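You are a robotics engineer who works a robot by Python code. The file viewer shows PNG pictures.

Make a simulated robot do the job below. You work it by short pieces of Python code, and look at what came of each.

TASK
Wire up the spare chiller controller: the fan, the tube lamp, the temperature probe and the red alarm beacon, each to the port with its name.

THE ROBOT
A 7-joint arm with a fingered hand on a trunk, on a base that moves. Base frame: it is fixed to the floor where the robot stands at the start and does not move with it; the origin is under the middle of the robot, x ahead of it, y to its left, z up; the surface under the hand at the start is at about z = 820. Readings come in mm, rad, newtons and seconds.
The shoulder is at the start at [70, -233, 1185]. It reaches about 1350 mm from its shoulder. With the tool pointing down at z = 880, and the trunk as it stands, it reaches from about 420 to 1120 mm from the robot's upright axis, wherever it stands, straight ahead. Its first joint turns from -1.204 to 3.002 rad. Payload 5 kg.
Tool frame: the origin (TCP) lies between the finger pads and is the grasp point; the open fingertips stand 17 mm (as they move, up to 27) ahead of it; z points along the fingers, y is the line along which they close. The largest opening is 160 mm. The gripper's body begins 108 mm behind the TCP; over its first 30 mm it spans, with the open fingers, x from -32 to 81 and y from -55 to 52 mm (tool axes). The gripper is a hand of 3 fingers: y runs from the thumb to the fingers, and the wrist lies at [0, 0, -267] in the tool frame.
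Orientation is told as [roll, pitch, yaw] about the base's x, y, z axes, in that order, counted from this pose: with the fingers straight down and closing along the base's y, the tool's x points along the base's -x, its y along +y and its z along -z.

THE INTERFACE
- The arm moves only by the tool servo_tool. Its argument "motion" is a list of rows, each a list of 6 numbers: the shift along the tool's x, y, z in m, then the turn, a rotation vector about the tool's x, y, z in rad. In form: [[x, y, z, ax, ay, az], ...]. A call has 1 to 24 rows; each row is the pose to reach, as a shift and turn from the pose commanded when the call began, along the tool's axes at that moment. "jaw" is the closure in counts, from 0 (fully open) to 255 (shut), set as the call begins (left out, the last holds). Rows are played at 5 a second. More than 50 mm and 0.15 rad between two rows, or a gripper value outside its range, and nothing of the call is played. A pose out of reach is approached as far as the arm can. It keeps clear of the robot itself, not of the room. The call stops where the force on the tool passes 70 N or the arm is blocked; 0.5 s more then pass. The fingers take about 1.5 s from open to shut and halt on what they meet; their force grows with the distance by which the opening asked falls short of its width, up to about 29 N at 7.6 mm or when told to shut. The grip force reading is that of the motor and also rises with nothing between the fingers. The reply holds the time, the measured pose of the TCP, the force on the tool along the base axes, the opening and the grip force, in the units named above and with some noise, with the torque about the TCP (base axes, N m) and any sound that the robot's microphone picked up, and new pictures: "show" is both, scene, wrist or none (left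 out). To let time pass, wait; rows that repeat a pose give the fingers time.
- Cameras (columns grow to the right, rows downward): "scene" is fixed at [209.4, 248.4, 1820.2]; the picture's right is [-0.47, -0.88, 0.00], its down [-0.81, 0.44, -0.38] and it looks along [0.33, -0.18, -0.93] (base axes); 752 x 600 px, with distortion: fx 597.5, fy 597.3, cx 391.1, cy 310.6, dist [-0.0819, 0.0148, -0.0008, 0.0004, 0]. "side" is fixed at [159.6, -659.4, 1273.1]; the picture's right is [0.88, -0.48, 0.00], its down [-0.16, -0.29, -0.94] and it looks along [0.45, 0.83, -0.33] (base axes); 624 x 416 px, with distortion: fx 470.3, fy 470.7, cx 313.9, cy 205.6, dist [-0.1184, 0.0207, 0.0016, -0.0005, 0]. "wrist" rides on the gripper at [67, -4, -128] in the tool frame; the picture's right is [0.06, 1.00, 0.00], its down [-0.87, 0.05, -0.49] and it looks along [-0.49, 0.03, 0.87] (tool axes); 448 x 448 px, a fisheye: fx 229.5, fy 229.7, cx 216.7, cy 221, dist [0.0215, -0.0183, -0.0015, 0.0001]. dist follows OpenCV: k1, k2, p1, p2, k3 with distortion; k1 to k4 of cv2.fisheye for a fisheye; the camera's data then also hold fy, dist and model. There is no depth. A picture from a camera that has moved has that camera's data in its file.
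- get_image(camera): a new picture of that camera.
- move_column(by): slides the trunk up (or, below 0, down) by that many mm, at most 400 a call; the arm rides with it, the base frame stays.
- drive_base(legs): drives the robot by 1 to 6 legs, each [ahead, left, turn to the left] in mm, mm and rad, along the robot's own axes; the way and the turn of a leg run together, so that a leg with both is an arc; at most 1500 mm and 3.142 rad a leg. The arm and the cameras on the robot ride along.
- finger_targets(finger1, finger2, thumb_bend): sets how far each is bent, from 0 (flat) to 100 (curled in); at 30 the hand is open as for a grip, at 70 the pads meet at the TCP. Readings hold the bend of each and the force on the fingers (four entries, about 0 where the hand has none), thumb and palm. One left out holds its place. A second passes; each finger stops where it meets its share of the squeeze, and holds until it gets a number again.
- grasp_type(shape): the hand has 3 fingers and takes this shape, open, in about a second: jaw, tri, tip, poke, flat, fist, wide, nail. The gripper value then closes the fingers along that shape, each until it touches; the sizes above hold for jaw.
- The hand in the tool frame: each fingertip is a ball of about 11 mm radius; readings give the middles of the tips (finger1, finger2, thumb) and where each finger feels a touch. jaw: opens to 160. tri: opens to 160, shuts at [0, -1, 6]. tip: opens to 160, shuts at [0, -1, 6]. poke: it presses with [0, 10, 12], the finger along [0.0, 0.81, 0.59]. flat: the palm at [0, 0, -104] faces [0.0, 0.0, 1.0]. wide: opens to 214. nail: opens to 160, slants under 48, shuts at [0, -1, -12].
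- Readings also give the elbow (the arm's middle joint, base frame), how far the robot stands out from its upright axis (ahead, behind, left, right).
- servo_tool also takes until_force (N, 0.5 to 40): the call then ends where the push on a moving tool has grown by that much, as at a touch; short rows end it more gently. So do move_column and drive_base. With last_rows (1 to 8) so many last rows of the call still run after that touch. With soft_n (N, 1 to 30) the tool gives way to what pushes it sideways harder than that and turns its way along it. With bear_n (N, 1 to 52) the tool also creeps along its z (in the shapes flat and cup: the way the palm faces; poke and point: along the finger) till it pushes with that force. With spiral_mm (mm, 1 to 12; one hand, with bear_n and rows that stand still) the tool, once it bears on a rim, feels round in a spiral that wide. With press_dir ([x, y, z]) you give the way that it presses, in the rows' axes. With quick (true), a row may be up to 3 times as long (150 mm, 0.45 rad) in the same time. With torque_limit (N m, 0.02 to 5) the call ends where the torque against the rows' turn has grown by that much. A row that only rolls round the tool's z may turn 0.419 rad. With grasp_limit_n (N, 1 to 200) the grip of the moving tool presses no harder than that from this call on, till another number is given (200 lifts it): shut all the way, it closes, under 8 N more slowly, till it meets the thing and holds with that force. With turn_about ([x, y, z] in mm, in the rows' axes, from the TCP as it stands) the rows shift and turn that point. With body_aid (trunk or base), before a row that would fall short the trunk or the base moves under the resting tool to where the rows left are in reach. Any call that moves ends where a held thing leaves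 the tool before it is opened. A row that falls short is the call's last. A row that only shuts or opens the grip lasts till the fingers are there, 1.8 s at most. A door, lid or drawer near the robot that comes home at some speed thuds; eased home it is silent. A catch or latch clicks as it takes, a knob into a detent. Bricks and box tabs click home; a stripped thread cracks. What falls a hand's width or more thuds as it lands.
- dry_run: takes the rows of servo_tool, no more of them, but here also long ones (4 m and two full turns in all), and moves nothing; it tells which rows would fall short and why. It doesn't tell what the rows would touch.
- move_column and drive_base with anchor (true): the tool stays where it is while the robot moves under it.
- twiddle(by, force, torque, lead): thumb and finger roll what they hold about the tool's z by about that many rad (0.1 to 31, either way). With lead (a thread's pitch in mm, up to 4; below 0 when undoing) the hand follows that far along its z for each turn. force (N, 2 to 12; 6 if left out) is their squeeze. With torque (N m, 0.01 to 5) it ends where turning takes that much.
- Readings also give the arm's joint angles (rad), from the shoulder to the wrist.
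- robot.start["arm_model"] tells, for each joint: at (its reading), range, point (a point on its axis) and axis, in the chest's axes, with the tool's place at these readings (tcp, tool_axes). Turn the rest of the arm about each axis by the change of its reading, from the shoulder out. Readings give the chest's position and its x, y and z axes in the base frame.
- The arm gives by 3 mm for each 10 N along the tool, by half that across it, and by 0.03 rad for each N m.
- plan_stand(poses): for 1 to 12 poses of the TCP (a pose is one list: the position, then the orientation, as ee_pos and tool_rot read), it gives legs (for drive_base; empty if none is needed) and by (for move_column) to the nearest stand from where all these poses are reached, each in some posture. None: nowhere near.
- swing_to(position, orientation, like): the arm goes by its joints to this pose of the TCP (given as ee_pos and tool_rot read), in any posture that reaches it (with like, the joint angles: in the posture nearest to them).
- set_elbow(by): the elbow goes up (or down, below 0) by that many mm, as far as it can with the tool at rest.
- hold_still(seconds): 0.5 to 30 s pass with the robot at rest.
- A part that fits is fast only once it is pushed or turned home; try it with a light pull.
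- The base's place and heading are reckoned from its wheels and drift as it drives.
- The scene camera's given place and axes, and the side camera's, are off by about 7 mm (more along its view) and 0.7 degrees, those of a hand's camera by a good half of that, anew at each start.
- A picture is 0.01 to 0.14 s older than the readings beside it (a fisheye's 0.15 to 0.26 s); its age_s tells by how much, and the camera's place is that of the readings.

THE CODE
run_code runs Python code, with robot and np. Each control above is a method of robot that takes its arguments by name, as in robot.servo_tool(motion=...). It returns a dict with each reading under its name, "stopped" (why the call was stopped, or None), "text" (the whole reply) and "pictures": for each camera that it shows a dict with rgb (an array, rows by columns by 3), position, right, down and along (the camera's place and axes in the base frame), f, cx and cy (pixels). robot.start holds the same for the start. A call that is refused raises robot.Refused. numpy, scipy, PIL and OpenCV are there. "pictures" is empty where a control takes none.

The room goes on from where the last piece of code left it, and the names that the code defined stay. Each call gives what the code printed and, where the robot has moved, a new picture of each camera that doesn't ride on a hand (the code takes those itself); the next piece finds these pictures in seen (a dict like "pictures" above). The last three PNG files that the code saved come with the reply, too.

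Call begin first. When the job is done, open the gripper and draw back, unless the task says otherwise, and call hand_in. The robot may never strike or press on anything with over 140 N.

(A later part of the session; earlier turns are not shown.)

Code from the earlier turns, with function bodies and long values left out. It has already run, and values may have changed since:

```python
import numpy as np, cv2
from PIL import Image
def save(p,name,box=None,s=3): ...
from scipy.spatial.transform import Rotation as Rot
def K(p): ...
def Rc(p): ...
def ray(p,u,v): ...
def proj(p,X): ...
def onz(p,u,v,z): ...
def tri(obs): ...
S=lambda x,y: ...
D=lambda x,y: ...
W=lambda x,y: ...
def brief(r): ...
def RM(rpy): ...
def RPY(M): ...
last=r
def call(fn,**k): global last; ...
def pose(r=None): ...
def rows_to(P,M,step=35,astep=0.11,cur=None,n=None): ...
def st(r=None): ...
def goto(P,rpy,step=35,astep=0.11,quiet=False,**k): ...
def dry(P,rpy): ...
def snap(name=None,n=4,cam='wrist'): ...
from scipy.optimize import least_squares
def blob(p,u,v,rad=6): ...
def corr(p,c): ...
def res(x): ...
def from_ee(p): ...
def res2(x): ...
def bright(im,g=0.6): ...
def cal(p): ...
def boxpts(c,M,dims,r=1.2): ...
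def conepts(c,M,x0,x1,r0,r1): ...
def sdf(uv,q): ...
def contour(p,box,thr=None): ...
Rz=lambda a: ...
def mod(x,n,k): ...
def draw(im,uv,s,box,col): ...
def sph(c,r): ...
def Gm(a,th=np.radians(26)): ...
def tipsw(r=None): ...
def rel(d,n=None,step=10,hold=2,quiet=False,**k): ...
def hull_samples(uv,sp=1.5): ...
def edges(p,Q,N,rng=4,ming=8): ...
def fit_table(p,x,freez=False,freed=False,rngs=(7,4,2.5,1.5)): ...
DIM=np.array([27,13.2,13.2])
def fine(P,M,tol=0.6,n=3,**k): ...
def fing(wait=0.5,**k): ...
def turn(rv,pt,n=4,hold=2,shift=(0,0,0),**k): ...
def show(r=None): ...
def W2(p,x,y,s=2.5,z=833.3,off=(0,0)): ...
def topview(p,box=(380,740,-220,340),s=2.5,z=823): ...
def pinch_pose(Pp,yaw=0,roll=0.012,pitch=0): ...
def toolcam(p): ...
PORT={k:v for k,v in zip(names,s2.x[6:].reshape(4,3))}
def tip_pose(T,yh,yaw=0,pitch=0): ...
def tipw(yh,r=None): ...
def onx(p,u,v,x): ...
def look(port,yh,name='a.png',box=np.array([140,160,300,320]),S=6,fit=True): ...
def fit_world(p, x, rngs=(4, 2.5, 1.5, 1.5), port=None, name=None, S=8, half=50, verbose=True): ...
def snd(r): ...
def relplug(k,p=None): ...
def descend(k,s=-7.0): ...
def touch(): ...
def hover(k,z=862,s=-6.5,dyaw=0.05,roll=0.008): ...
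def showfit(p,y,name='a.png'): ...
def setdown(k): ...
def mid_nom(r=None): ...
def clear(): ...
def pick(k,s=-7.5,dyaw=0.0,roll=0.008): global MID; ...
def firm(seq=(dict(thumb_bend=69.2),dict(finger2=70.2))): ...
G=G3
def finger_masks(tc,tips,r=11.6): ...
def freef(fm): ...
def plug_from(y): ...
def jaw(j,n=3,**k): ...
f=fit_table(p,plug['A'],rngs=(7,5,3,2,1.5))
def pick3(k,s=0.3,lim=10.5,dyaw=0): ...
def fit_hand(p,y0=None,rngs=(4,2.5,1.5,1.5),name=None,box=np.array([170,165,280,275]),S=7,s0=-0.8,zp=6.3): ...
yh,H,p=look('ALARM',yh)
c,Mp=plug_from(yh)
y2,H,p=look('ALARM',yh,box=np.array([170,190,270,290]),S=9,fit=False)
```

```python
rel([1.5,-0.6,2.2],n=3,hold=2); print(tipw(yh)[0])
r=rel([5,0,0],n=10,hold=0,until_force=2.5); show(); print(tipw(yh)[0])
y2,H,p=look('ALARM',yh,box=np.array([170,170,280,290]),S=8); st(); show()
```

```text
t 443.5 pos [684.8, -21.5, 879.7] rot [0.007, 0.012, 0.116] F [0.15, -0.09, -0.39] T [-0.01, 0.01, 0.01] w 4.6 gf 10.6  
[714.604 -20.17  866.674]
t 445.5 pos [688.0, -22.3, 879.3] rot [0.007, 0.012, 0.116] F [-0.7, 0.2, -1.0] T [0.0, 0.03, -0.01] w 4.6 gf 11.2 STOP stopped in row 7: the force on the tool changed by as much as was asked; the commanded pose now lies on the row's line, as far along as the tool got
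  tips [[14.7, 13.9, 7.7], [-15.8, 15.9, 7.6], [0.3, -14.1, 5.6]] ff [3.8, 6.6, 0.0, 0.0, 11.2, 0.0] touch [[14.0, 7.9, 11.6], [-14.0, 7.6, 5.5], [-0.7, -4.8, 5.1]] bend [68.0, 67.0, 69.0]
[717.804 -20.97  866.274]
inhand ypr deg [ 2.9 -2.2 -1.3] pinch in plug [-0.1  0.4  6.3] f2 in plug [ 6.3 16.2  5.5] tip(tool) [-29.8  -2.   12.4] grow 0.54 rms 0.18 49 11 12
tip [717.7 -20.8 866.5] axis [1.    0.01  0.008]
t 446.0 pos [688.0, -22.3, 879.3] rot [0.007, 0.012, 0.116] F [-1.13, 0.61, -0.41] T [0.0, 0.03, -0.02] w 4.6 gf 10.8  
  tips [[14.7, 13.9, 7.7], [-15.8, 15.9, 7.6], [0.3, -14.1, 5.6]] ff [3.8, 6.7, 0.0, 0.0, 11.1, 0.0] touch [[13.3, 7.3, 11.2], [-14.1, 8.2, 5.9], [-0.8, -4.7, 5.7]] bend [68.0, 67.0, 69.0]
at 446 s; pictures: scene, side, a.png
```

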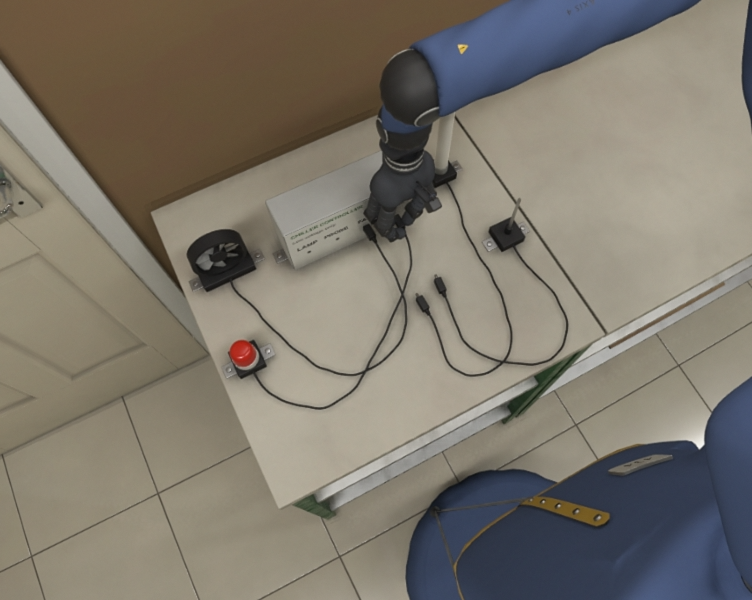

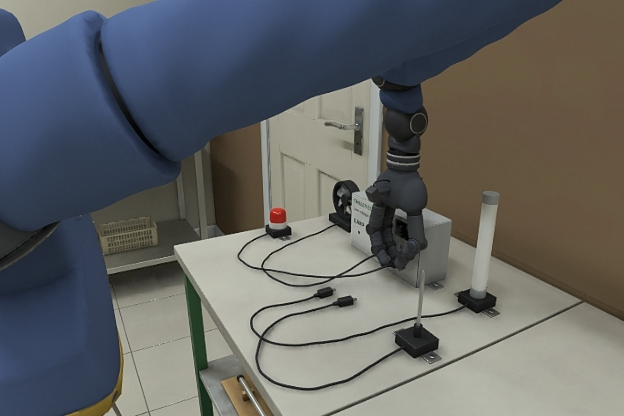

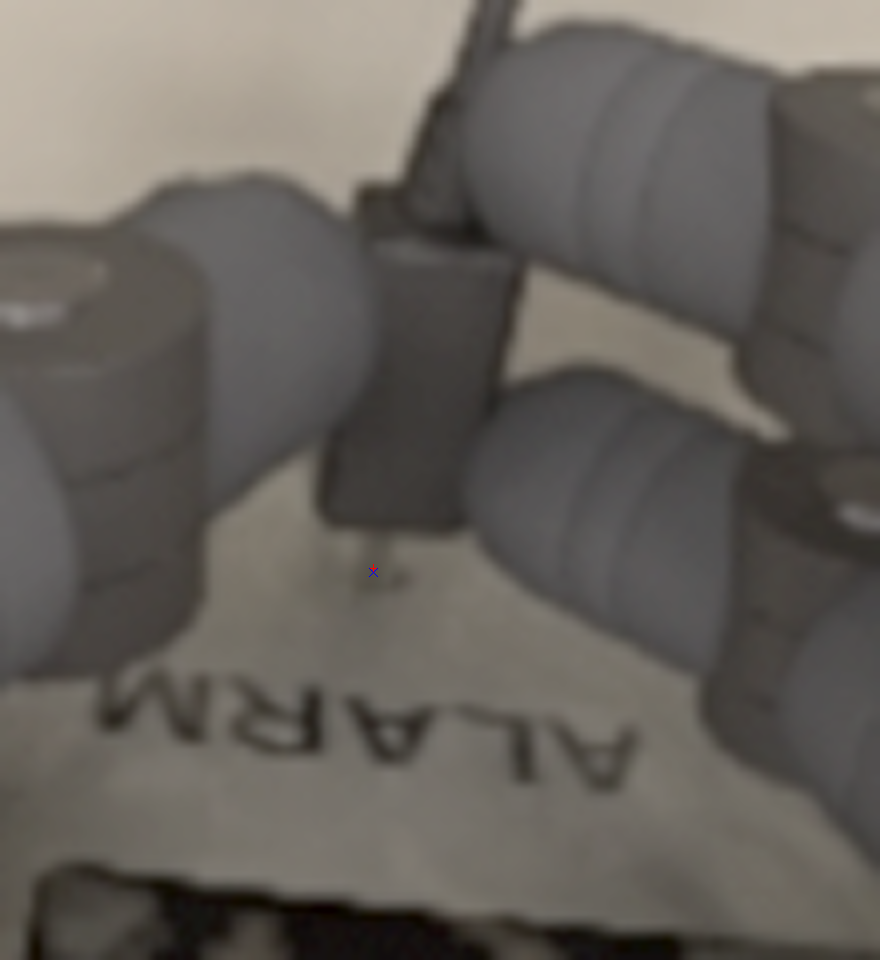

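```python
def push_steps(n,port,dx=1.5,fmax=8):
    global yh
    ims=[]
    for i in range(n):
        F=np.array(last.get('mean force',last['wrist_force'])); d=np.array([dx,np.clip(F[1]*0.5,-.7,.7),np.clip((F[2]-0.15*max(0,-F[0]))*0.5,-.7,.7)])
        r=rel(d,n=3,hold=3); show(); s=snd(r)
        if s: print(s)
        p=snap(); yh,im=fit_hand(p,yh,rngs=(2.5,1.5,1.5),S=5); ims.append(im); T,ax=tipw(yh); print('   depth %.1f'%(T[0]-PORT[port][0]),T.round(1),ax.round(3))
        if last['mean force'][0]<-fmax or s or r['stopped']: break
    save(np.hstack(ims),'a.png',None,1)
push_steps(3,'ALARM')
```

```text
t 447.3 pos [688.5, -22.3, 878.1] rot [0.007, 0.012, 0.116] F [-1.85, -0.59, -1.1] T [-0.02, 0.06, 0.03] w 4.6 gf 10.4  
  tips [[14.7, 13.9, 7.7], [-15.8, 15.9, 7.6], [0.3, -14.1, 5.6]] ff [4.2, 6.1, 0.1, 0.0, 11.4, 0.0] touch [[14.9, 6.5, 10.7], [-13.3, 8.2, 7.0], [-0.8, -5.1, 5.5]] bend [68.0, 67.0, 69.0]
inhand ypr deg [ 2.5 -1.8 -3.7] pinch in plug [-0.   0.4  6.3] f2 in plug [ 6.3 16.2  6.2] tip(tool) [-29.6  -2.4  12.5] grow 0.34 rms 0.25 48 12 12
   depth 0.4 [718.  -21.2 865.2] [1. 0. 0.]
t 449.1 pos [690.3, -22.8, 877.9] rot [0.007, 0.013, 0.114] F [-3.35, -0.27, 0.05] T [-0.02, 0.04, -0.07] w 4.6 gf 10.9  
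  tips [[15.1, 13.4, 7.1], [-15.8, 15.9, 7.6], [0.3, -14.1, 5.6]] ff [3.8, 6.0, 0.0, 0.0, 11.0, 0.0] touch [[14.2, 7.1, 11.0], [-14.3, 8.5, 6.6], [-1.3, -5.3, 7.6]] bend [68.0, 67.0, 69.0]
inhand ypr deg [ 1.5 -1.1 -8.5] pinch in plug [0.5 0.4 6.3] f2 in plug [ 6.5 16.3  7.6] tip(tool) [-28.9  -3.2  12.7] grow 0.30 rms 0.15 48 12 10
   depth 1.7 [719.3 -22.6 864.8] [ 1.    -0.017 -0.012]
t 450.9 pos [690.3, -20.0, 878.3] rot [0.008, 0.014, 0.116] F [-5.12, -0.06, 0.21] T [-0.02, 0.05, 0.0] w 4.6 gf 10.9  
  tips [[15.1, 13.4, 7.1], [-15.8, 15.9, 7.6], [0.3, -14.1, 5.6]] ff [3.9, 6.2, 0.0, 0.0, 11.3, 0.1] touch [[14.4, 7.3, 10.9], [-14.0, 7.8, 6.9], [-0.6, -4.2, 7.2]] bend [68.0, 67.0, 69.0]
inhand ypr deg [ 1.5 -1.2 -8.2] pinch in plug [0.5 0.4 6.3] f2 in plug [ 6.5 16.3  7.5] tip(tool) [-28.9  -3.2  12.7] grow 0.31 rms 0.16 48 12 10
   depth 1.6 [719.2 -19.7 865.2] [ 1.    -0.015 -0.011]
at 451 s; pictures: scene, side, a.png
```

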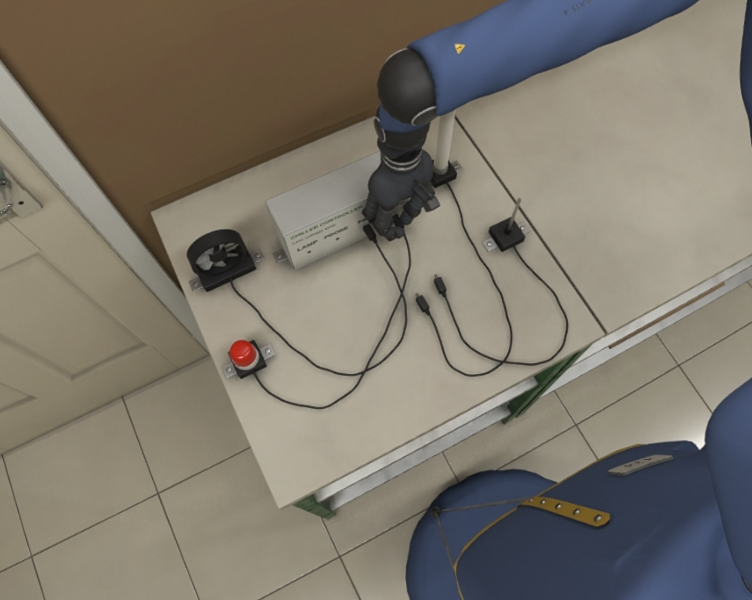

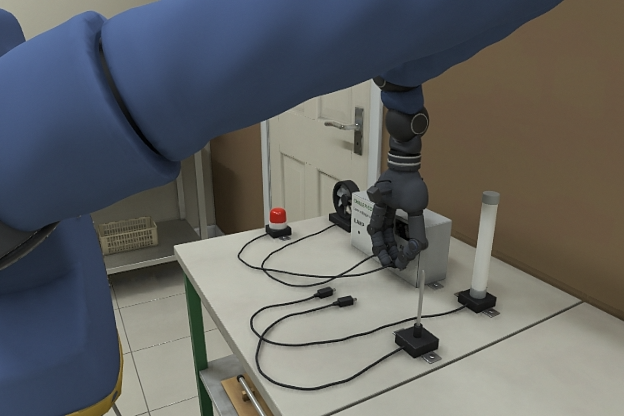

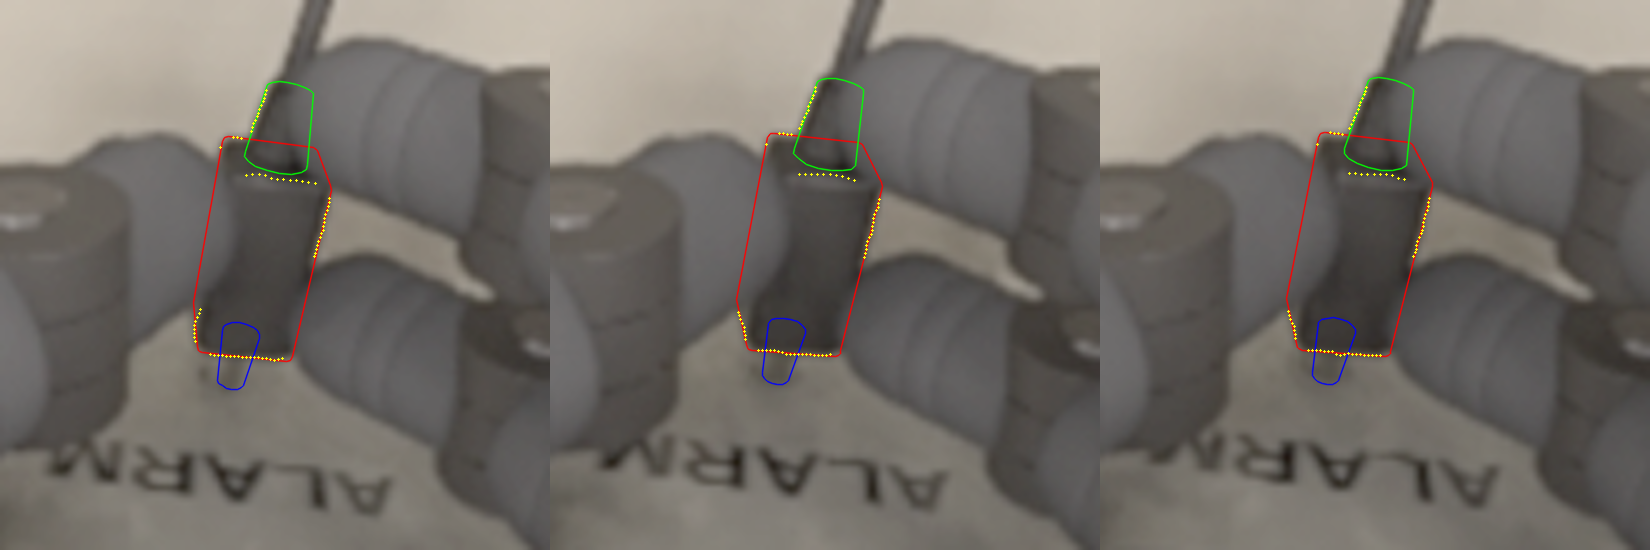

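```python
push_steps(3,'ALARM',fmax=10)
```

```text
t 452.7 pos [691.0, -21.2, 878.1] rot [0.008, 0.014, 0.116] F [-7.32, 0.2, 1.17] T [0.05, 0.06, 0.03] w 5.0 gf 10.2  
  tips [[15.1, 13.4, 7.1], [-15.8, 15.9, 7.6], [0.3, -14.1, 5.6]] ff [4.3, 6.5, 0.0, 0.0, 11.0, 0.0] touch [[14.2, 7.0, 10.3], [-14.1, 7.7, 7.5], [-0.6, -5.3, 7.5]] bend [68.0, 67.0, 69.0]
inhand ypr deg [ 3.2 -0.2 -5.6] pinch in plug [0.7 0.2 6.3] f2 in plug [ 7.2 15.9  6.9] tip(tool) [-28.8  -2.   13.1] grow 0.35 rms 0.24 50 12 10
   depth 2.0 [719.6 -19.8 864.6] [ 0.999  0.015 -0.028]
t 454.8 pos [691.5, -21.4, 878.1] rot [0.008, 0.015, 0.116] F [-8.58, 0.83, 1.03] T [0.03, 0.06, 0.0] w 5.0 gf 10.2  
  tips [[15.1, 13.4, 7.1], [-15.8, 15.9, 7.6], [0.3, -14.1, 5.6]] ff [4.5, 6.6, 0.1, 0.1, 10.8, 0.0] touch [[13.4, 7.2, 10.3], [-13.8, 8.6, 7.3], [-1.6, -4.4, 7.9]] bend [68.0, 67.0, 69.0]
inhand ypr deg [ 3.  -0.1 -7.6] pinch in plug [0.8 0.  6.3] f2 in plug [ 7.2 15.7  7.5] tip(tool) [-28.7  -2.1  13.1] grow 0.31 rms 0.21 49 12 10
   depth 2.4 [720.  -20.1 864.5] [ 0.999  0.011 -0.031]
t 456.6 pos [693.2, -21.4, 877.7] rot [0.008, 0.015, 0.116] F [-9.39, -0.37, 1.31] T [0.0, 0.09, 0.01] w 5.0 gf 10.6  
  tips [[14.8, 13.7, 7.7], [-15.8, 15.9, 7.6], [0.3, -14.1, 5.6]] ff [4.6, 5.8, 0.0, 0.1, 11.5, 0.0] touch [[13.9, 7.0, 10.0], [-13.2, 8.1, 6.9], [-0.6, -5.1, 6.2]] bend [68.0, 67.0, 69.0]
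inhand ypr deg [ 3.1  0.  -7.1] pinch in plug [0.9 0.  6.3] f2 in plug [ 7.3 15.8  7.3] tip(tool) [-28.6  -2.1  13.2] grow 0.25 rms 0.28 51 12 10
   depth 4.0 [721.6 -20.1 864.1] [ 0.999  0.012 -0.033]
at 457 s; pictures: scene, side, a.png
```

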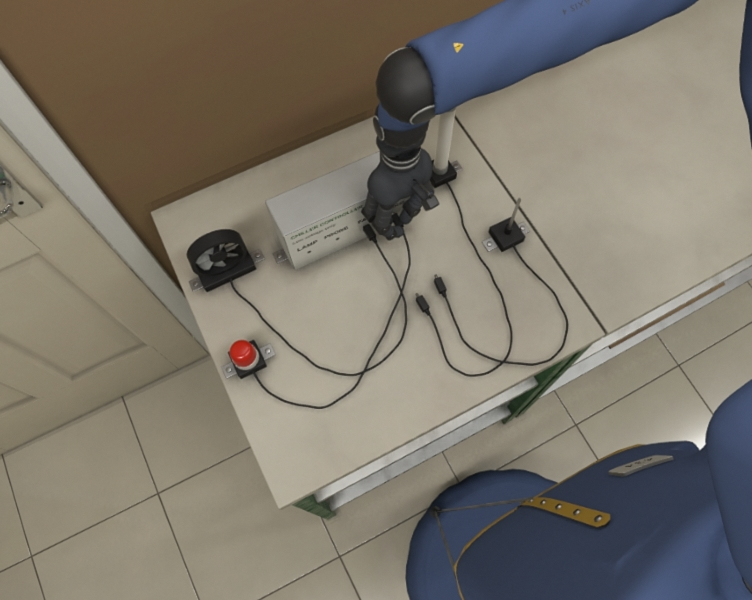

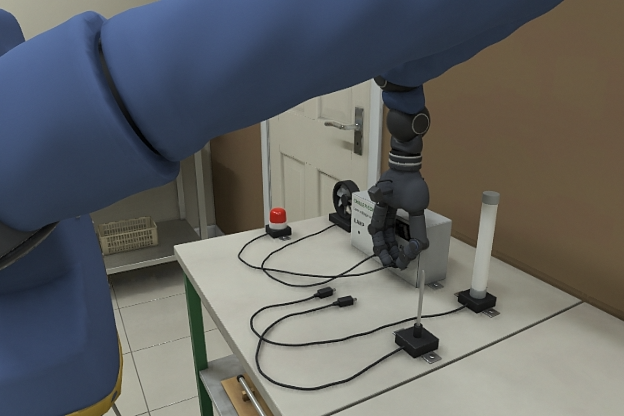

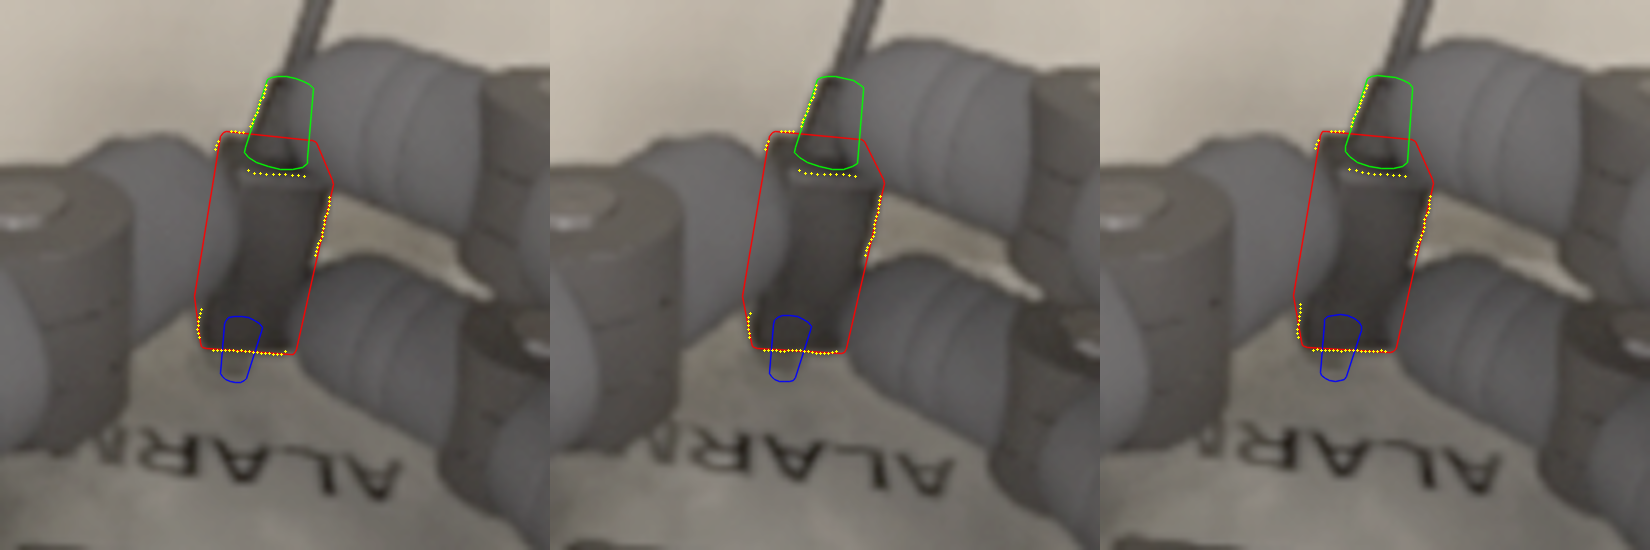

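```python
push_steps(3,'ALARM',fmax=12.5)
```

```text
t 458.4 pos [696.2, -22.3, 878.1] rot [0.006, 0.011, 0.121] F [-10.62, 1.64, 0.78] T [-0.02, -0.05, 0.13] w 5.1 gf 10.6  
  tips [[15.0, 12.3, 6.8], [-15.8, 15.9, 7.6], [0.3, -12.6, 5.3]] ff [4.6, 9.0, 0.1, 0.0, 10.6, 0.0] touch [[13.2, 7.1, 10.7], [-16.7, 8.2, 6.4], [-1.1, -3.9, 7.2]] bend [68.0, 67.0, 69.0]
inhand ypr deg [ 2.6 -0.2 -9.9] pinch in plug [0.8 0.6 6.3] f2 in plug [ 7.2 15.6  7.8] tip(tool) [-28.5  -2.4  12.8] grow 0.29 rms 0.22 46 12 8
   depth 7.1 [724.7 -21.2 864.9] [ 1.     0.009 -0.026]
t 460.2 pos [696.6, -22.1, 878.3] rot [0.006, 0.013, 0.124] F [-13.73, -0.33, -0.38] T [-0.02, -0.07, 0.21] w 5.1 gf 10.3  
  tips [[15.0, 12.3, 6.8], [-15.8, 15.9, 7.6], [0.3, -12.6, 5.3]] ff [4.8, 11.7, 0.0, 0.1, 10.7, 0.0] touch [[12.9, 7.3, 11.0], [-17.0, 9.6, 6.9], [-1.0, -3.5, 7.3]] bend [68.0, 67.0, 69.0]
inhand ypr deg [  2.4   0.  -10.4] pinch in plug [0.9 0.6 6.3] f2 in plug [ 7.3 15.7  8. ] tip(tool) [-28.4  -2.5  12.9] grow 0.21 rms 0.16 44 12 8
   depth 7.4 [725. -21. 865.] [ 0.999  0.009 -0.031]
at 461 s; pictures: scene, side, a.png
```

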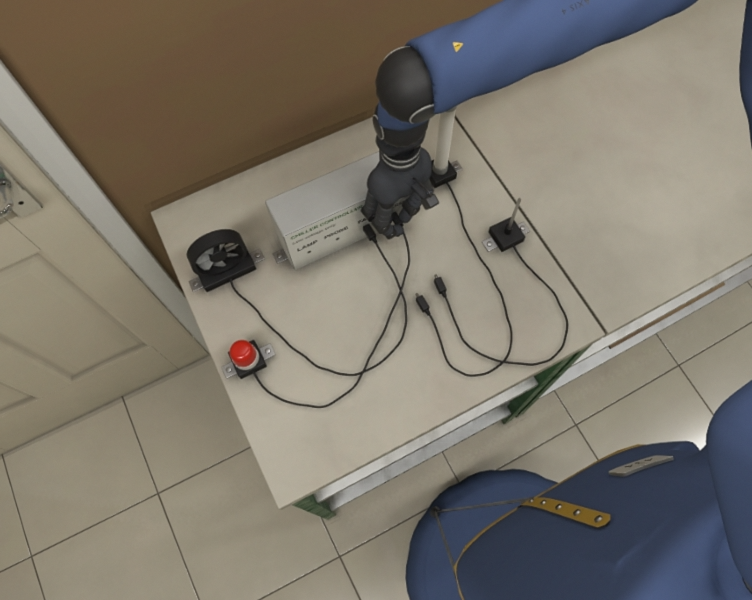

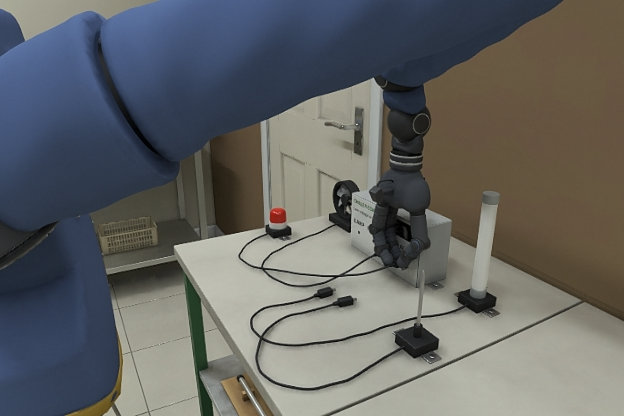

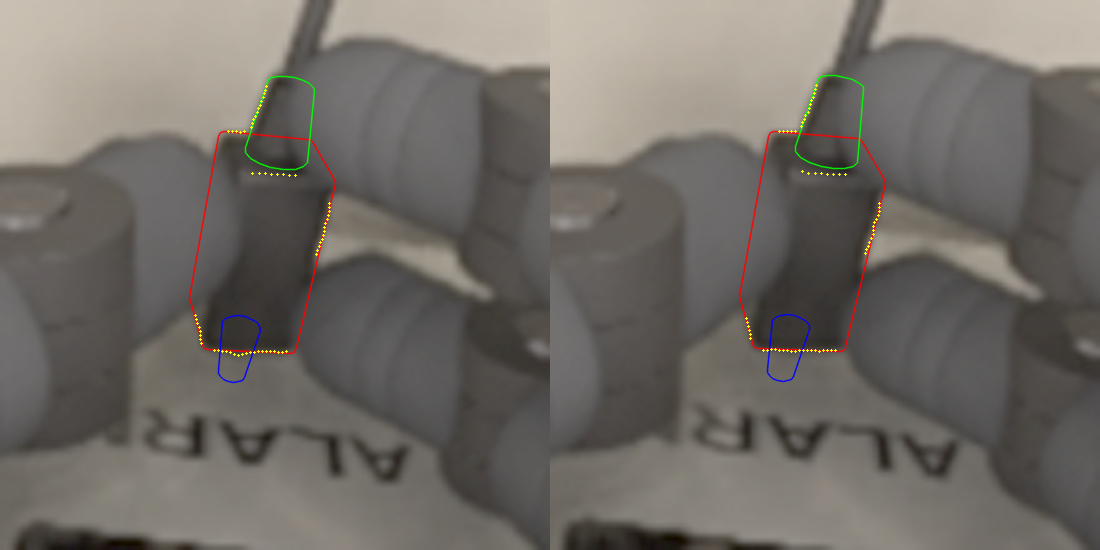

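```python
def unload():
    for i in range(6):
        F=np.array(last.get('mean force',last['wrist_force']))
        if F[0]>-2: break
        rel([max(F[0]*0.25,-2.0),0,0],n=2,hold=3)
    show()
def fit_world(p,x,rngs=(4,2.5,1.5,1.5),port=None,name=None,S=7,half=50):
    pc=cal(p); tc=toolcam(p); free=freef(finger_masks(tc,p['tips'],11.9)); y=np.r_[np.array(x,float)[:6],0.2]
    E=lambda Q,N,rg,mg: edges(p,Q,N,rg,mg) if len(Q) else np.zeros((0,2))
    def parts(y):
        c=y[:3]; M=Rot.from_euler('ZYX',y[3:6]).as_matrix()
        return proj(pc,boxpts(c,M,DIM+y[6],0.8)),proj(pc,conepts(c,M,-13.5,-23.5,4.1+y[6]/2,2.9+y[6]/2)),proj(pc,np.array([[-13.5,-4.5,6.0],[-13.5,4.5,6.0]])@M.T+c),c,M
    for rg in rngs:
        b,cn,e,c,M=parts(y); cab=proj(pc,conepts(c,M,-23,-40,2.6,3.5)); pin=proj(pc,conepts(c,M,13,18,3.4,3.4))
        Q,N=hull_samples(b,0.8); ok=free(Q)&(sdf(cn,Q)>1)&(sdf(cab,Q)>0); q1=E(Q[ok],N[ok],rg,4)
        Q,N=hull_samples(cn,0.8); ok=free(Q)&(sdf(b,Q)>1)&(sdf(cab,Q)>-0.3); q2=E(Q[ok],N[ok],rg,5)
        t=(e[1]-e[0])/np.linalg.norm(e[1]-e[0]); n=np.array([-t[1],t[0]])
        if n@(proj(pc,c+M@[13,0,6])-e[0])<0: n=-n
        Q=e[0]+np.linspace(0,1,12)[:,None]*(e[1]-e[0]); Q=Q[free(Q)]; q3=E(Q,np.tile(n,(len(Q),1)),rg,1.5)
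        ya=y.copy()
        def f(z):
            yy=ya+z-10; b,cn,e,c,M=parts(yy); m=M.T@(port-c); t=(e[1]-e[0])/np.linalg.norm(e[1]-e[0]); n=np.array([-t[1],t[0]])
            return np.r_[sdf(b,q1),sdf(cn,q2) if len(q2) else [],(q3-e[0])@n,m[1]*.2,[m[2]*.6]*15,yy[6]]
        s=least_squares(f,np.full(7,10.),loss='soft_l1',f_scale=0.3,x_scale=[1,1,1,.03,.03,.03,1],diff_step=1e-6); y=ya+s.x-10
    b,cn,e,c,M=parts(y)
    print('plug',y[:3].round(1),'ypr',np.degrees(y[3:6]).round(1),'gap %.1f'%(port[0]-(c+M[:,0]*13.5)[0]),'grow %.2f rms %.2f'%(y[6],np.std(s.fun)),len(q1),len(q2),len(q3))
    m=proj(pc,c).round().astype(int); box=np.r_[np.maximum(m-half,0),m+half]
    im=cv2.resize(bright(p['rgb'],.55)[box[1]:box[3],box[0]:box[2]],None,fx=S,fy=S,interpolation=cv2.INTER_CUBIC)
    draw(im,b,S,box,(255,0,0));draw(im,cn,S,box,(0,255,0))
    for q in np.r_[q1,q2,q3]: cv2.circle(im,tuple((((q-box[:2])+.5)*S-.5).round().astype(int)),1,(255,255,0),-1)
    if name: Image.fromarray(im).save(name)
    return y[:6]
unload()
jaw(220,4)
rel([-5,0,-4.5],n=4,until_force=3); show()
p=snap(); yw=fit_world(p,[701,-21,866,0,0,-0.1],rngs=(5,3,2,1.5),port=PORT['ALARM'],name='a.png'); print(tipsw()-yw[:3])
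```

```text
t 461.8 pos [696.4, -22.2, 878.3] rot [0.006, 0.012, 0.122] F [-8.63, 0.29, -1.09] T [-0.03, -0.06, 0.19] w 5.1 gf 10.0  
t 462.9 pos [696.3, -22.0, 878.4] rot [0.004, 0.01, 0.119] F [-4.66, -1.04, -1.64] T [-0.07, -0.04, 0.1] w 5.0 gf 10.6  
t 464.2 pos [695.8, -22.0, 878.1] rot [0.007, 0.009, 0.117] F [0.72, -0.02, -0.41] T [-0.01, -0.08, 0.07] w 5.0 gf 9.8  
  tips [[15.0, 12.3, 6.8], [-15.8, 15.9, 7.6], [0.3, -12.6, 5.3]] ff [3.5, 7.4, 0.0, 0.1, 10.5, 0.0] touch [[14.1, 6.3, 10.4], [-15.9, 9.5, 7.1], [-1.4, -3.8, 6.2]] bend [69.0, 67.0, 69.0]
t 465.7 pos [695.5, -21.1, 878.3] rot [0.009, 0.012, 0.116] F [0.61, 0.29, -0.2] T [0.02, -0.03, 0.01] w 23.6 gf 0.1  
  tips [[15.3, 21.6, 6.3], [-14.6, 22.4, 5.6], [-0.2, -22.4, 4.8]] ff [0.0, 0.1, 0.1, 0.1, 0.1, 0.1] touch None bend [64.0, 64.0, 64.0]
t 467.1 pos [688.8, -21.1, 873.7] rot [0.009, 0.012, 0.116] F [-0.46, 0.13, -0.36] T [0.01, -0.03, 0.02] w 23.6 gf 0.0  
  tips [[15.3, 21.6, 6.3], [-14.6, 22.4, 5.6], [-0.2, -22.4, 4.8]] ff [0.0, 0.0, 0.0, 0.0, 0.0, 0.0] touch None bend [64.0, 64.0, 64.0]
plug [701.6 -20.7 865.8] ypr [ -0.3  -0.4 -11.5] gap 2.5 grow 0.16 rms 0.19 123 22 12
[[-30.526  19.371   1.996]
 [ -0.912  23.621   2.344]
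 [-10.024 -22.549   2.913]]
at 468 s; pictures: scene, side, a.png
```

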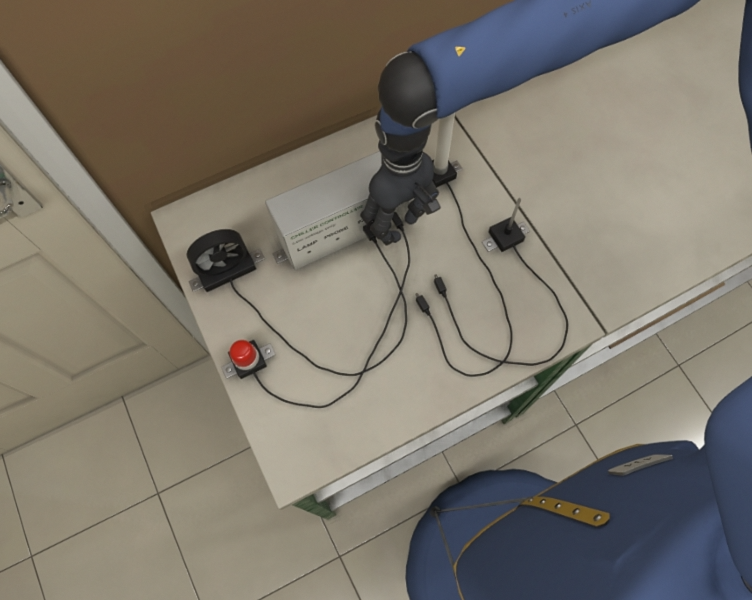

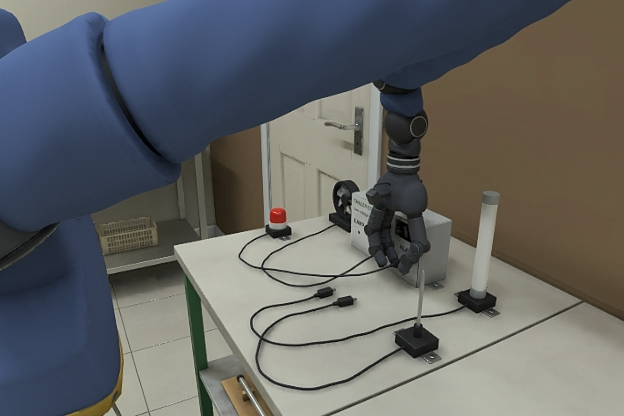

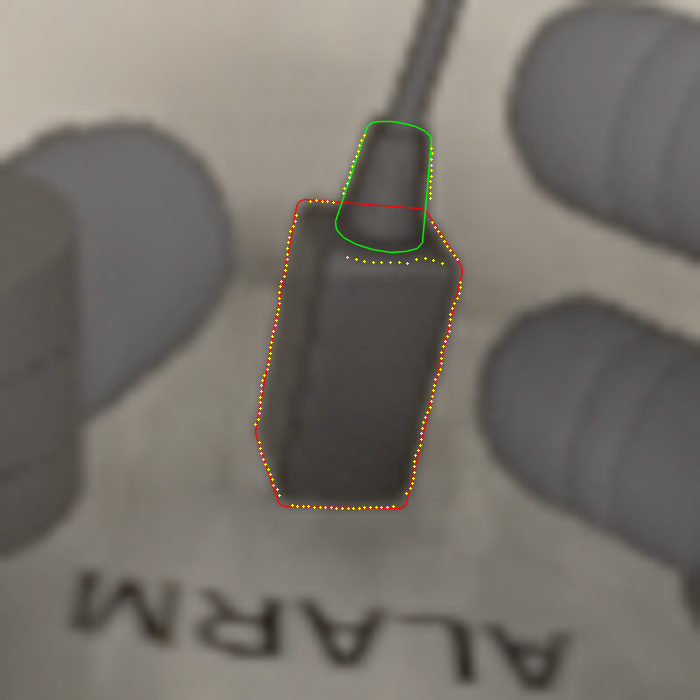

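```python
rel([1.5,0,-2],n=2); print(tipsw()-yw[:3])
jaw(255,8,grasp_limit_n=7); jaw(255,5,grasp_limit_n=12)
def push_home(n,dx=1.5,fmax=14):
    ims=[];done=False
    for i in range(n):
        F=np.array(last.get('mean force',last['wrist_force'])); d=np.array([dx,np.clip(F[1]*0.3,-.7,.7),np.clip(F[2]*0.3,-.7,.7)])
        r=rel(d,n=3,hold=3); show(); s=snd(r)
        if s: print(s); done=True
        p=snap(); ims.append(bright(p['rgb'],.6)[160:290,170:280]); s=snd(last)
        if s: print(s); done=True
        if last['mean force'][0]<-fmax or r['stopped']: break
    save(np.hstack(ims[-5:]),'a.png',None,3.4); return done
p=snap(); save(bright(p['rgb'],.6),'b.png',(170,160,280,290),5)
```

```text
t 468.6 pos [689.6, -22.0, 870.8] rot [0.009, 0.012, 0.116] F [-0.36, 0.18, -0.09] T [-0.02, 0.0, -0.01] w 23.6 gf 0.1  
[[-29.726  18.471  -0.904]
 [ -0.112  22.721  -0.556]
 [ -9.224 -23.449   0.013]]
t 471.0 pos [689.5, -22.0, 870.8] rot [0.009, 0.012, 0.116] F [-0.5, 0.06, 0.27] T [-0.01, 0.01, -0.02] w 7.8 gf 7.1  
  tips [[15.6, 12.6, 6.0], [-15.3, 15.1, 5.8], [0.1, -15.4, 5.2]] ff [1.6, 3.3, 0.1, 0.0, 6.5, 0.1] touch [[11.3, 4.1, 7.1], [-13.5, 7.0, 5.3], [-0.6, -7.3, 7.3]] bend [69.0, 68.0, 68.0]
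t 472.2 pos [689.5, -22.0, 870.8] rot [0.009, 0.012, 0.116] F [-0.38, -0.29, 0.19] T [-0.01, 0.0, 0.01] w 7.0 gf 12.1  
  tips [[15.6, 12.6, 6.0], [-15.3, 15.1, 5.8], [-0.1, -14.8, 5.3]] ff [3.3, 6.3, 0.0, 0.0, 12.0, 0.1] touch [[12.3, 4.5, 6.8], [-14.2, 7.3, 5.5], [-1.4, -6.8, 7.2]] bend [69.0, 68.0, 68.0]
at 473 s; pictures: scene, side, b.png
```

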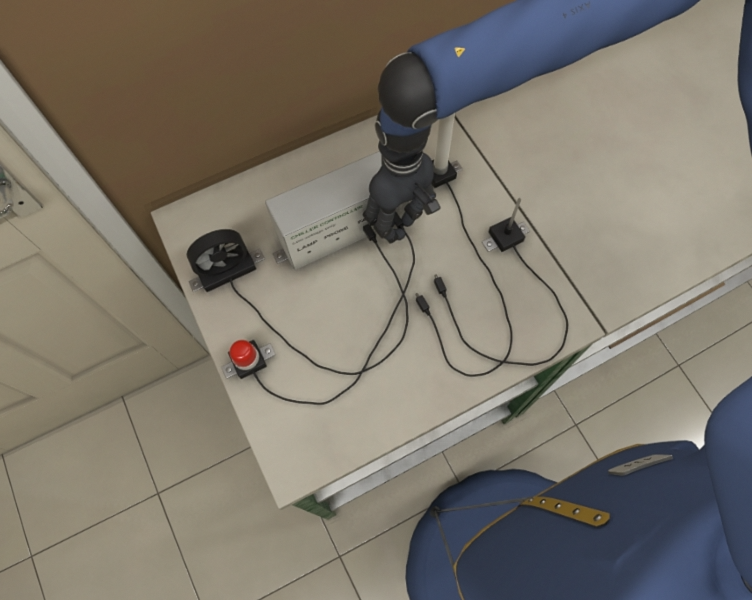

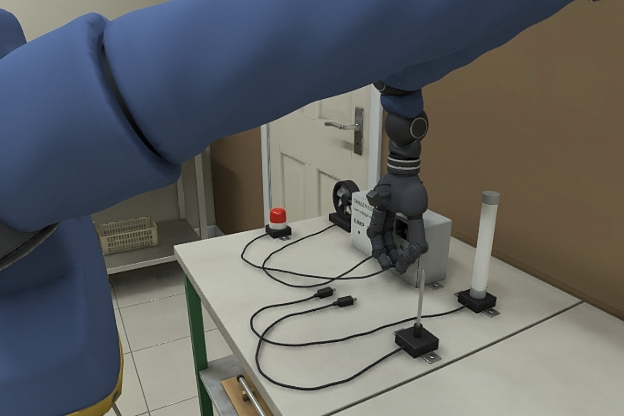

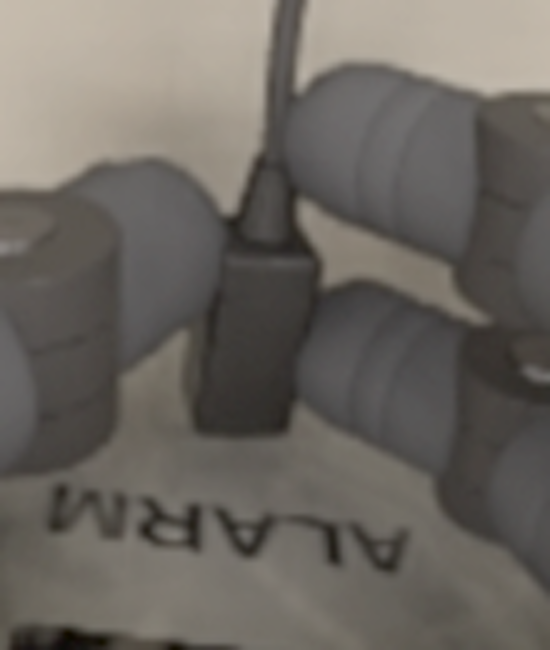

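```python
jaw(255,5,grasp_limit_n=16)
print(push_home(8,fmax=14))
```

```text
t 473.8 pos [689.5, -22.0, 870.7] rot [0.009, 0.012, 0.116] F [-0.48, 0.05, -0.14] T [-0.04, -0.04, -0.01] w 7.5 gf 15.7  
  tips [[15.6, 12.6, 6.0], [-15.3, 15.1, 5.8], [-0.1, -14.8, 5.3]] ff [4.3, 7.8, 0.1, 0.1, 14.9, 0.1] touch [[11.1, 5.2, 7.1], [-14.4, 6.5, 5.4], [-0.9, -6.3, 5.4]] bend [69.0, 68.0, 68.0]
t 475.1 pos [689.7, -21.9, 870.4] rot [0.009, 0.012, 0.116] F [-5.27, -0.4, 0.13] T [-0.02, 0.03, -0.03] w 7.5 gf 15.9  
  tips [[15.6, 12.6, 6.0], [-15.3, 15.1, 5.8], [-0.1, -14.8, 5.3]] ff [4.8, 7.8, 0.0, 0.0, 15.3, 0.0] touch [[11.9, 5.1, 7.2], [-13.6, 7.1, 4.4], [-0.4, -5.8, 5.9]] bend [69.0, 68.0, 68.0]
t 476.9 pos [691.7, -21.2, 871.0] rot [0.007, 0.015, 0.117] F [-7.87, -0.33, 0.44] T [0.01, 0.04, 0.01] w 7.5 gf 16.1  
  tips [[15.6, 12.6, 6.0], [-15.3, 15.1, 5.8], [-0.1, -14.8, 5.3]] ff [5.2, 8.1, 0.1, 0.1, 15.7, 0.0] touch [[12.7, 4.5, 6.7], [-14.3, 6.8, 5.0], [-0.7, -6.4, 5.8]] bend [69.0, 68.0, 68.0]
['heard: snap']
t 478.7 pos [691.6, -20.4, 871.3] rot [0.007, 0.017, 0.117] F [-10.92, -0.24, 1.49] T [0.0, 0.06, -0.02] w 7.5 gf 16.3  
  tips [[15.6, 12.6, 6.0], [-15.3, 15.1, 5.8], [-0.4, -14.9, 4.3]] ff [5.8, 8.0, 0.0, 0.1, 16.1, 0.0] touch [[12.3, 4.5, 7.2], [-14.3, 7.2, 5.5], [-1.3, -5.8, 6.3]] bend [69.0, 68.0, 68.0]
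t 480.5 pos [692.0, -20.6, 871.3] rot [0.008, 0.018, 0.117] F [-16.86, 0.34, 2.08] T [0.03, 0.1, 0.0] w 7.6 gf 16.0  
  tips [[15.6, 12.6, 6.0], [-15.3, 15.1, 5.8], [-0.4, -14.9, 4.3]] ff [6.7, 8.5, 0.0, 0.1, 15.9, 0.0] touch [[10.9, 5.5, 6.7], [-14.8, 6.7, 4.7], [-1.3, -6.8, 5.7]] bend [69.0, 68.0, 68.0]
True
at 481 s; pictures: scene, side, a.png
```

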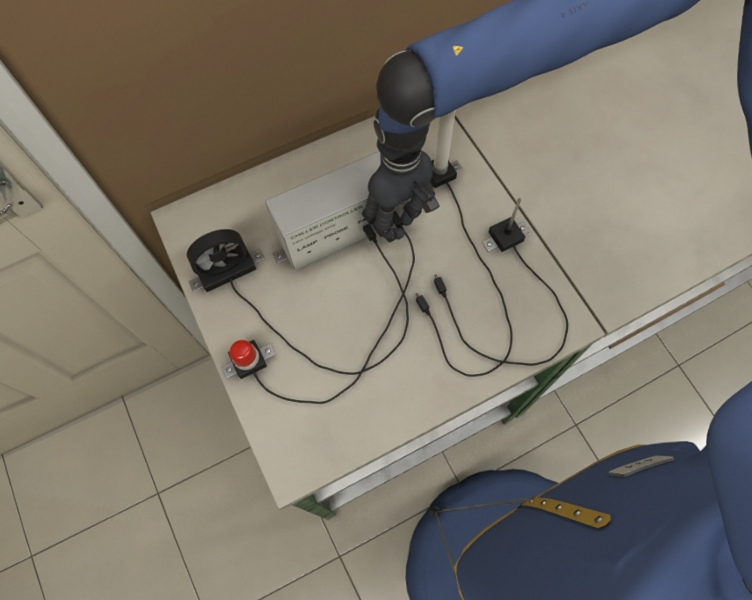

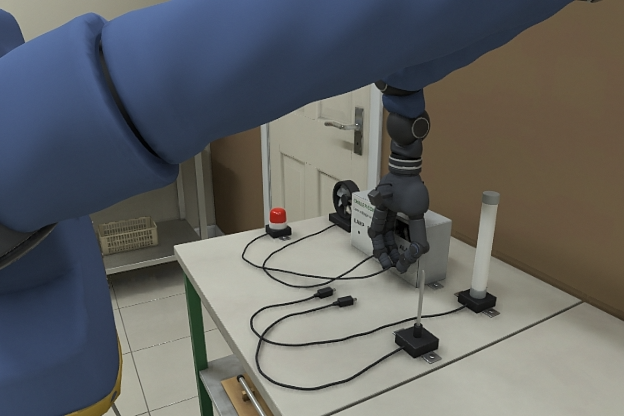

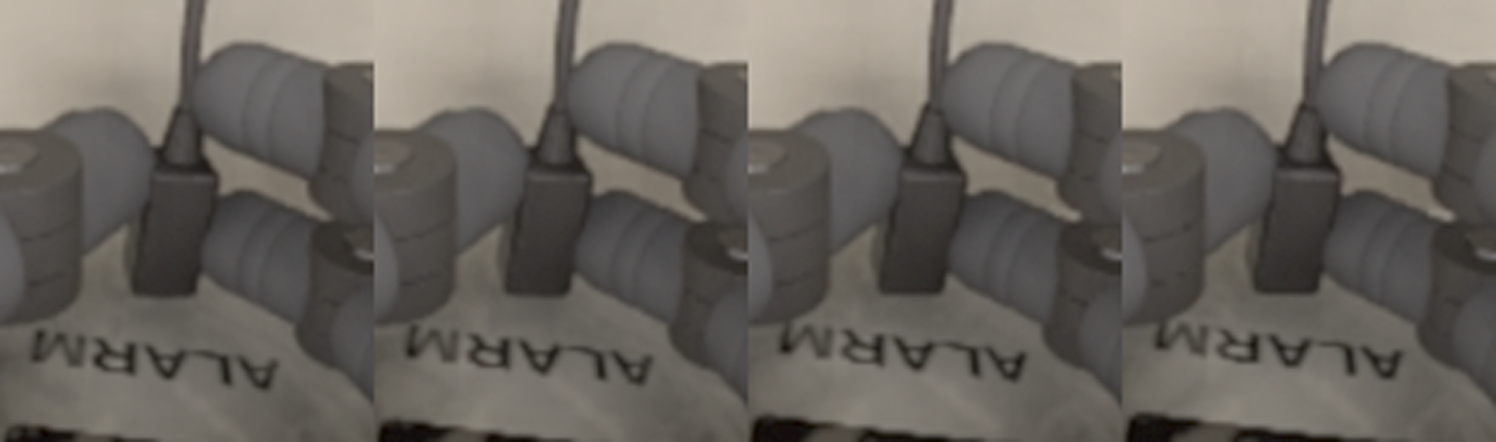

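```python
def pull_test():
    unload()
    for i in range(4):
        if last['mean force'][0]>2.3: break
        r=rel([-0.7,0,0],n=1,hold=3); print(snd(r))
    p=snap(); a=bright(p['rgb'],.6)[160:290,170:280]
    r=rel([1.6,0,0],n=2,hold=3); print(snd(r))
    return a
a=pull_test()
jaw(218,4)
rel([-3,0,4],n=2)
p=snap(); yw=fit_world(p,[703.5,-21,866,0,0,-0.15],rngs=(5,3,2,1.5),port=PORT['ALARM'],name='a.png')
rel([-15,0,60],step=15)
```

```text
t 482.1 pos [691.8, -20.5, 871.8] rot [0.008, 0.016, 0.117] F [-10.95, 1.22, 0.07] T [-0.03, 0.04, -0.03] w 7.6 gf 15.7  
t 483.2 pos [691.6, -20.4, 871.7] rot [0.008, 0.014, 0.116] F [-7.66, 0.0, 0.41] T [0.0, 0.06, -0.04] w 7.6 gf 15.9  
t 484.4 pos [691.1, -20.7, 871.6] rot [0.003, 0.015, 0.117] F [2.66, 1.63, 0.16] T [0.07, 0.02, -0.01] w 7.6 gf 16.3  
  tips [[15.6, 12.6, 6.0], [-15.3, 15.1, 5.8], [-0.4, -14.9, 4.3]] ff [4.2, 8.7, 0.0, 0.1, 15.2, 0.1] touch [[11.2, 5.1, 6.6], [-14.1, 6.2, 5.0], [-0.8, -6.6, 5.8]] bend [69.0, 68.0, 68.0]
t 486.0 pos [691.4, -22.0, 871.1] rot [0.001, 0.017, 0.117] F [0.07, 1.34, 0.13] T [-0.02, -0.05, 0.02] w 7.6 gf 15.4  
[]
t 487.6 pos [691.4, -22.3, 870.9] rot [0.002, 0.017, 0.115] F [0.18, 0.18, 0.19] T [0.02, 0.02, 0.02] w 24.7 gf 0.1  
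  tips [[15.4, 23.5, 5.8], [-14.9, 22.1, 6.6], [0.5, -24.0, 4.7]] ff [0.0, 0.0, 0.1, 0.0, 0.1, 0.0] touch None bend [64.0, 64.0, 64.0]
t 488.5 pos [689.0, -22.6, 875.2] rot [0.002, 0.017, 0.115] F [0.14, 0.05, 0.09] T [0.01, -0.03, -0.01] w 24.7 gf 0.1  
plug [703.  -22.4 865.9] ypr [  1.1  -1.  -10.2] gap 1.1 grow 0.08 rms 0.16 120 22 12
t 490.6 pos [673.7, -22.9, 934.6] rot [0.002, 0.017, 0.115] F [-0.14, 0.15, -0.03] T [0.01, -0.01, -0.03] w 24.7 gf 0.1
at 491 s; pictures: scene, side, a.png
```

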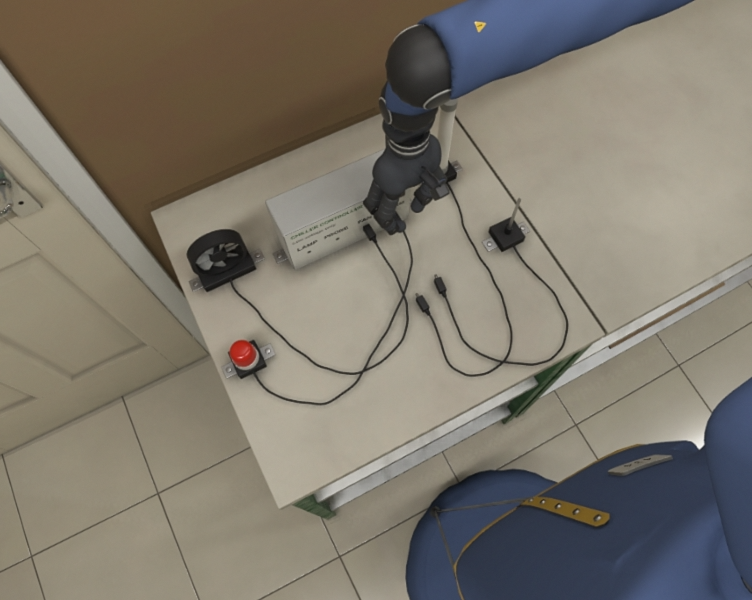

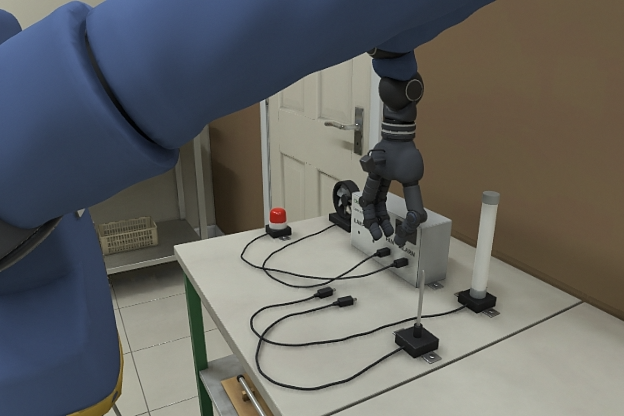

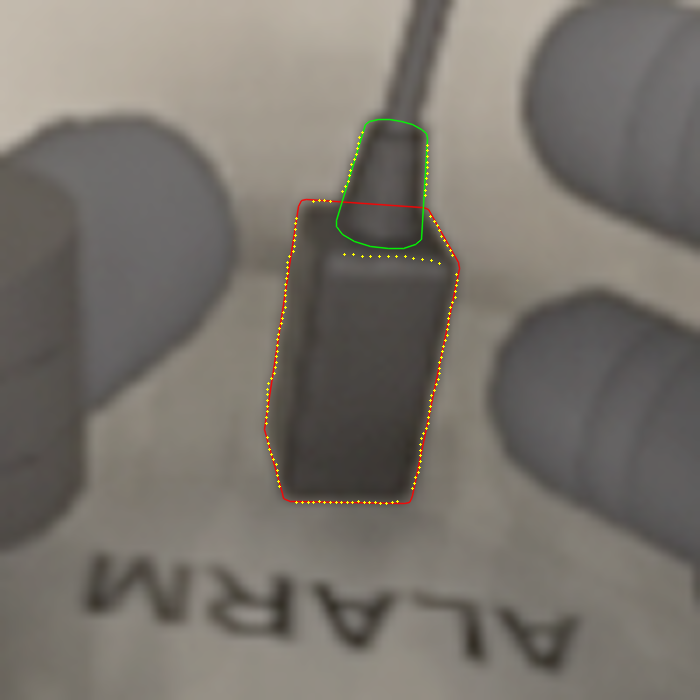

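```python
goto(*pinch_pose([560,5,915],0,-0.014),step=25)
p=snap('c0'); 
Image.fromarray(topview(cal(p),(400,730,-160,200),3,826)).save('a.png')
print(fit_table(p,[550,10,0.0],rngs=(8,6,4,2,1.5))); print(fit_table(p,[565.7,-37.5,-0.116]))
```

```text
t 492.2 pos [553.0, 1.1, 921.2] rot [-0.012, -0.019, 0.155] F [-0.61, 0.04, 0.08] T [0.01, -0.01, 0.0] w 24.7 gf 0.0  
(array([550.326,   7.75 ,   0.012, 826.7  ,  27.   ,  13.2  ,  13.2  ]), np.float64(0.14499906796604572), 38)
(array([567.074, -38.153,  -0.111, 826.7  ,  27.   ,  13.2  ,  13.2  ]), np.float64(0.17900266891700423), 37)
at 493 s; pictures: scene, side, a.png
```

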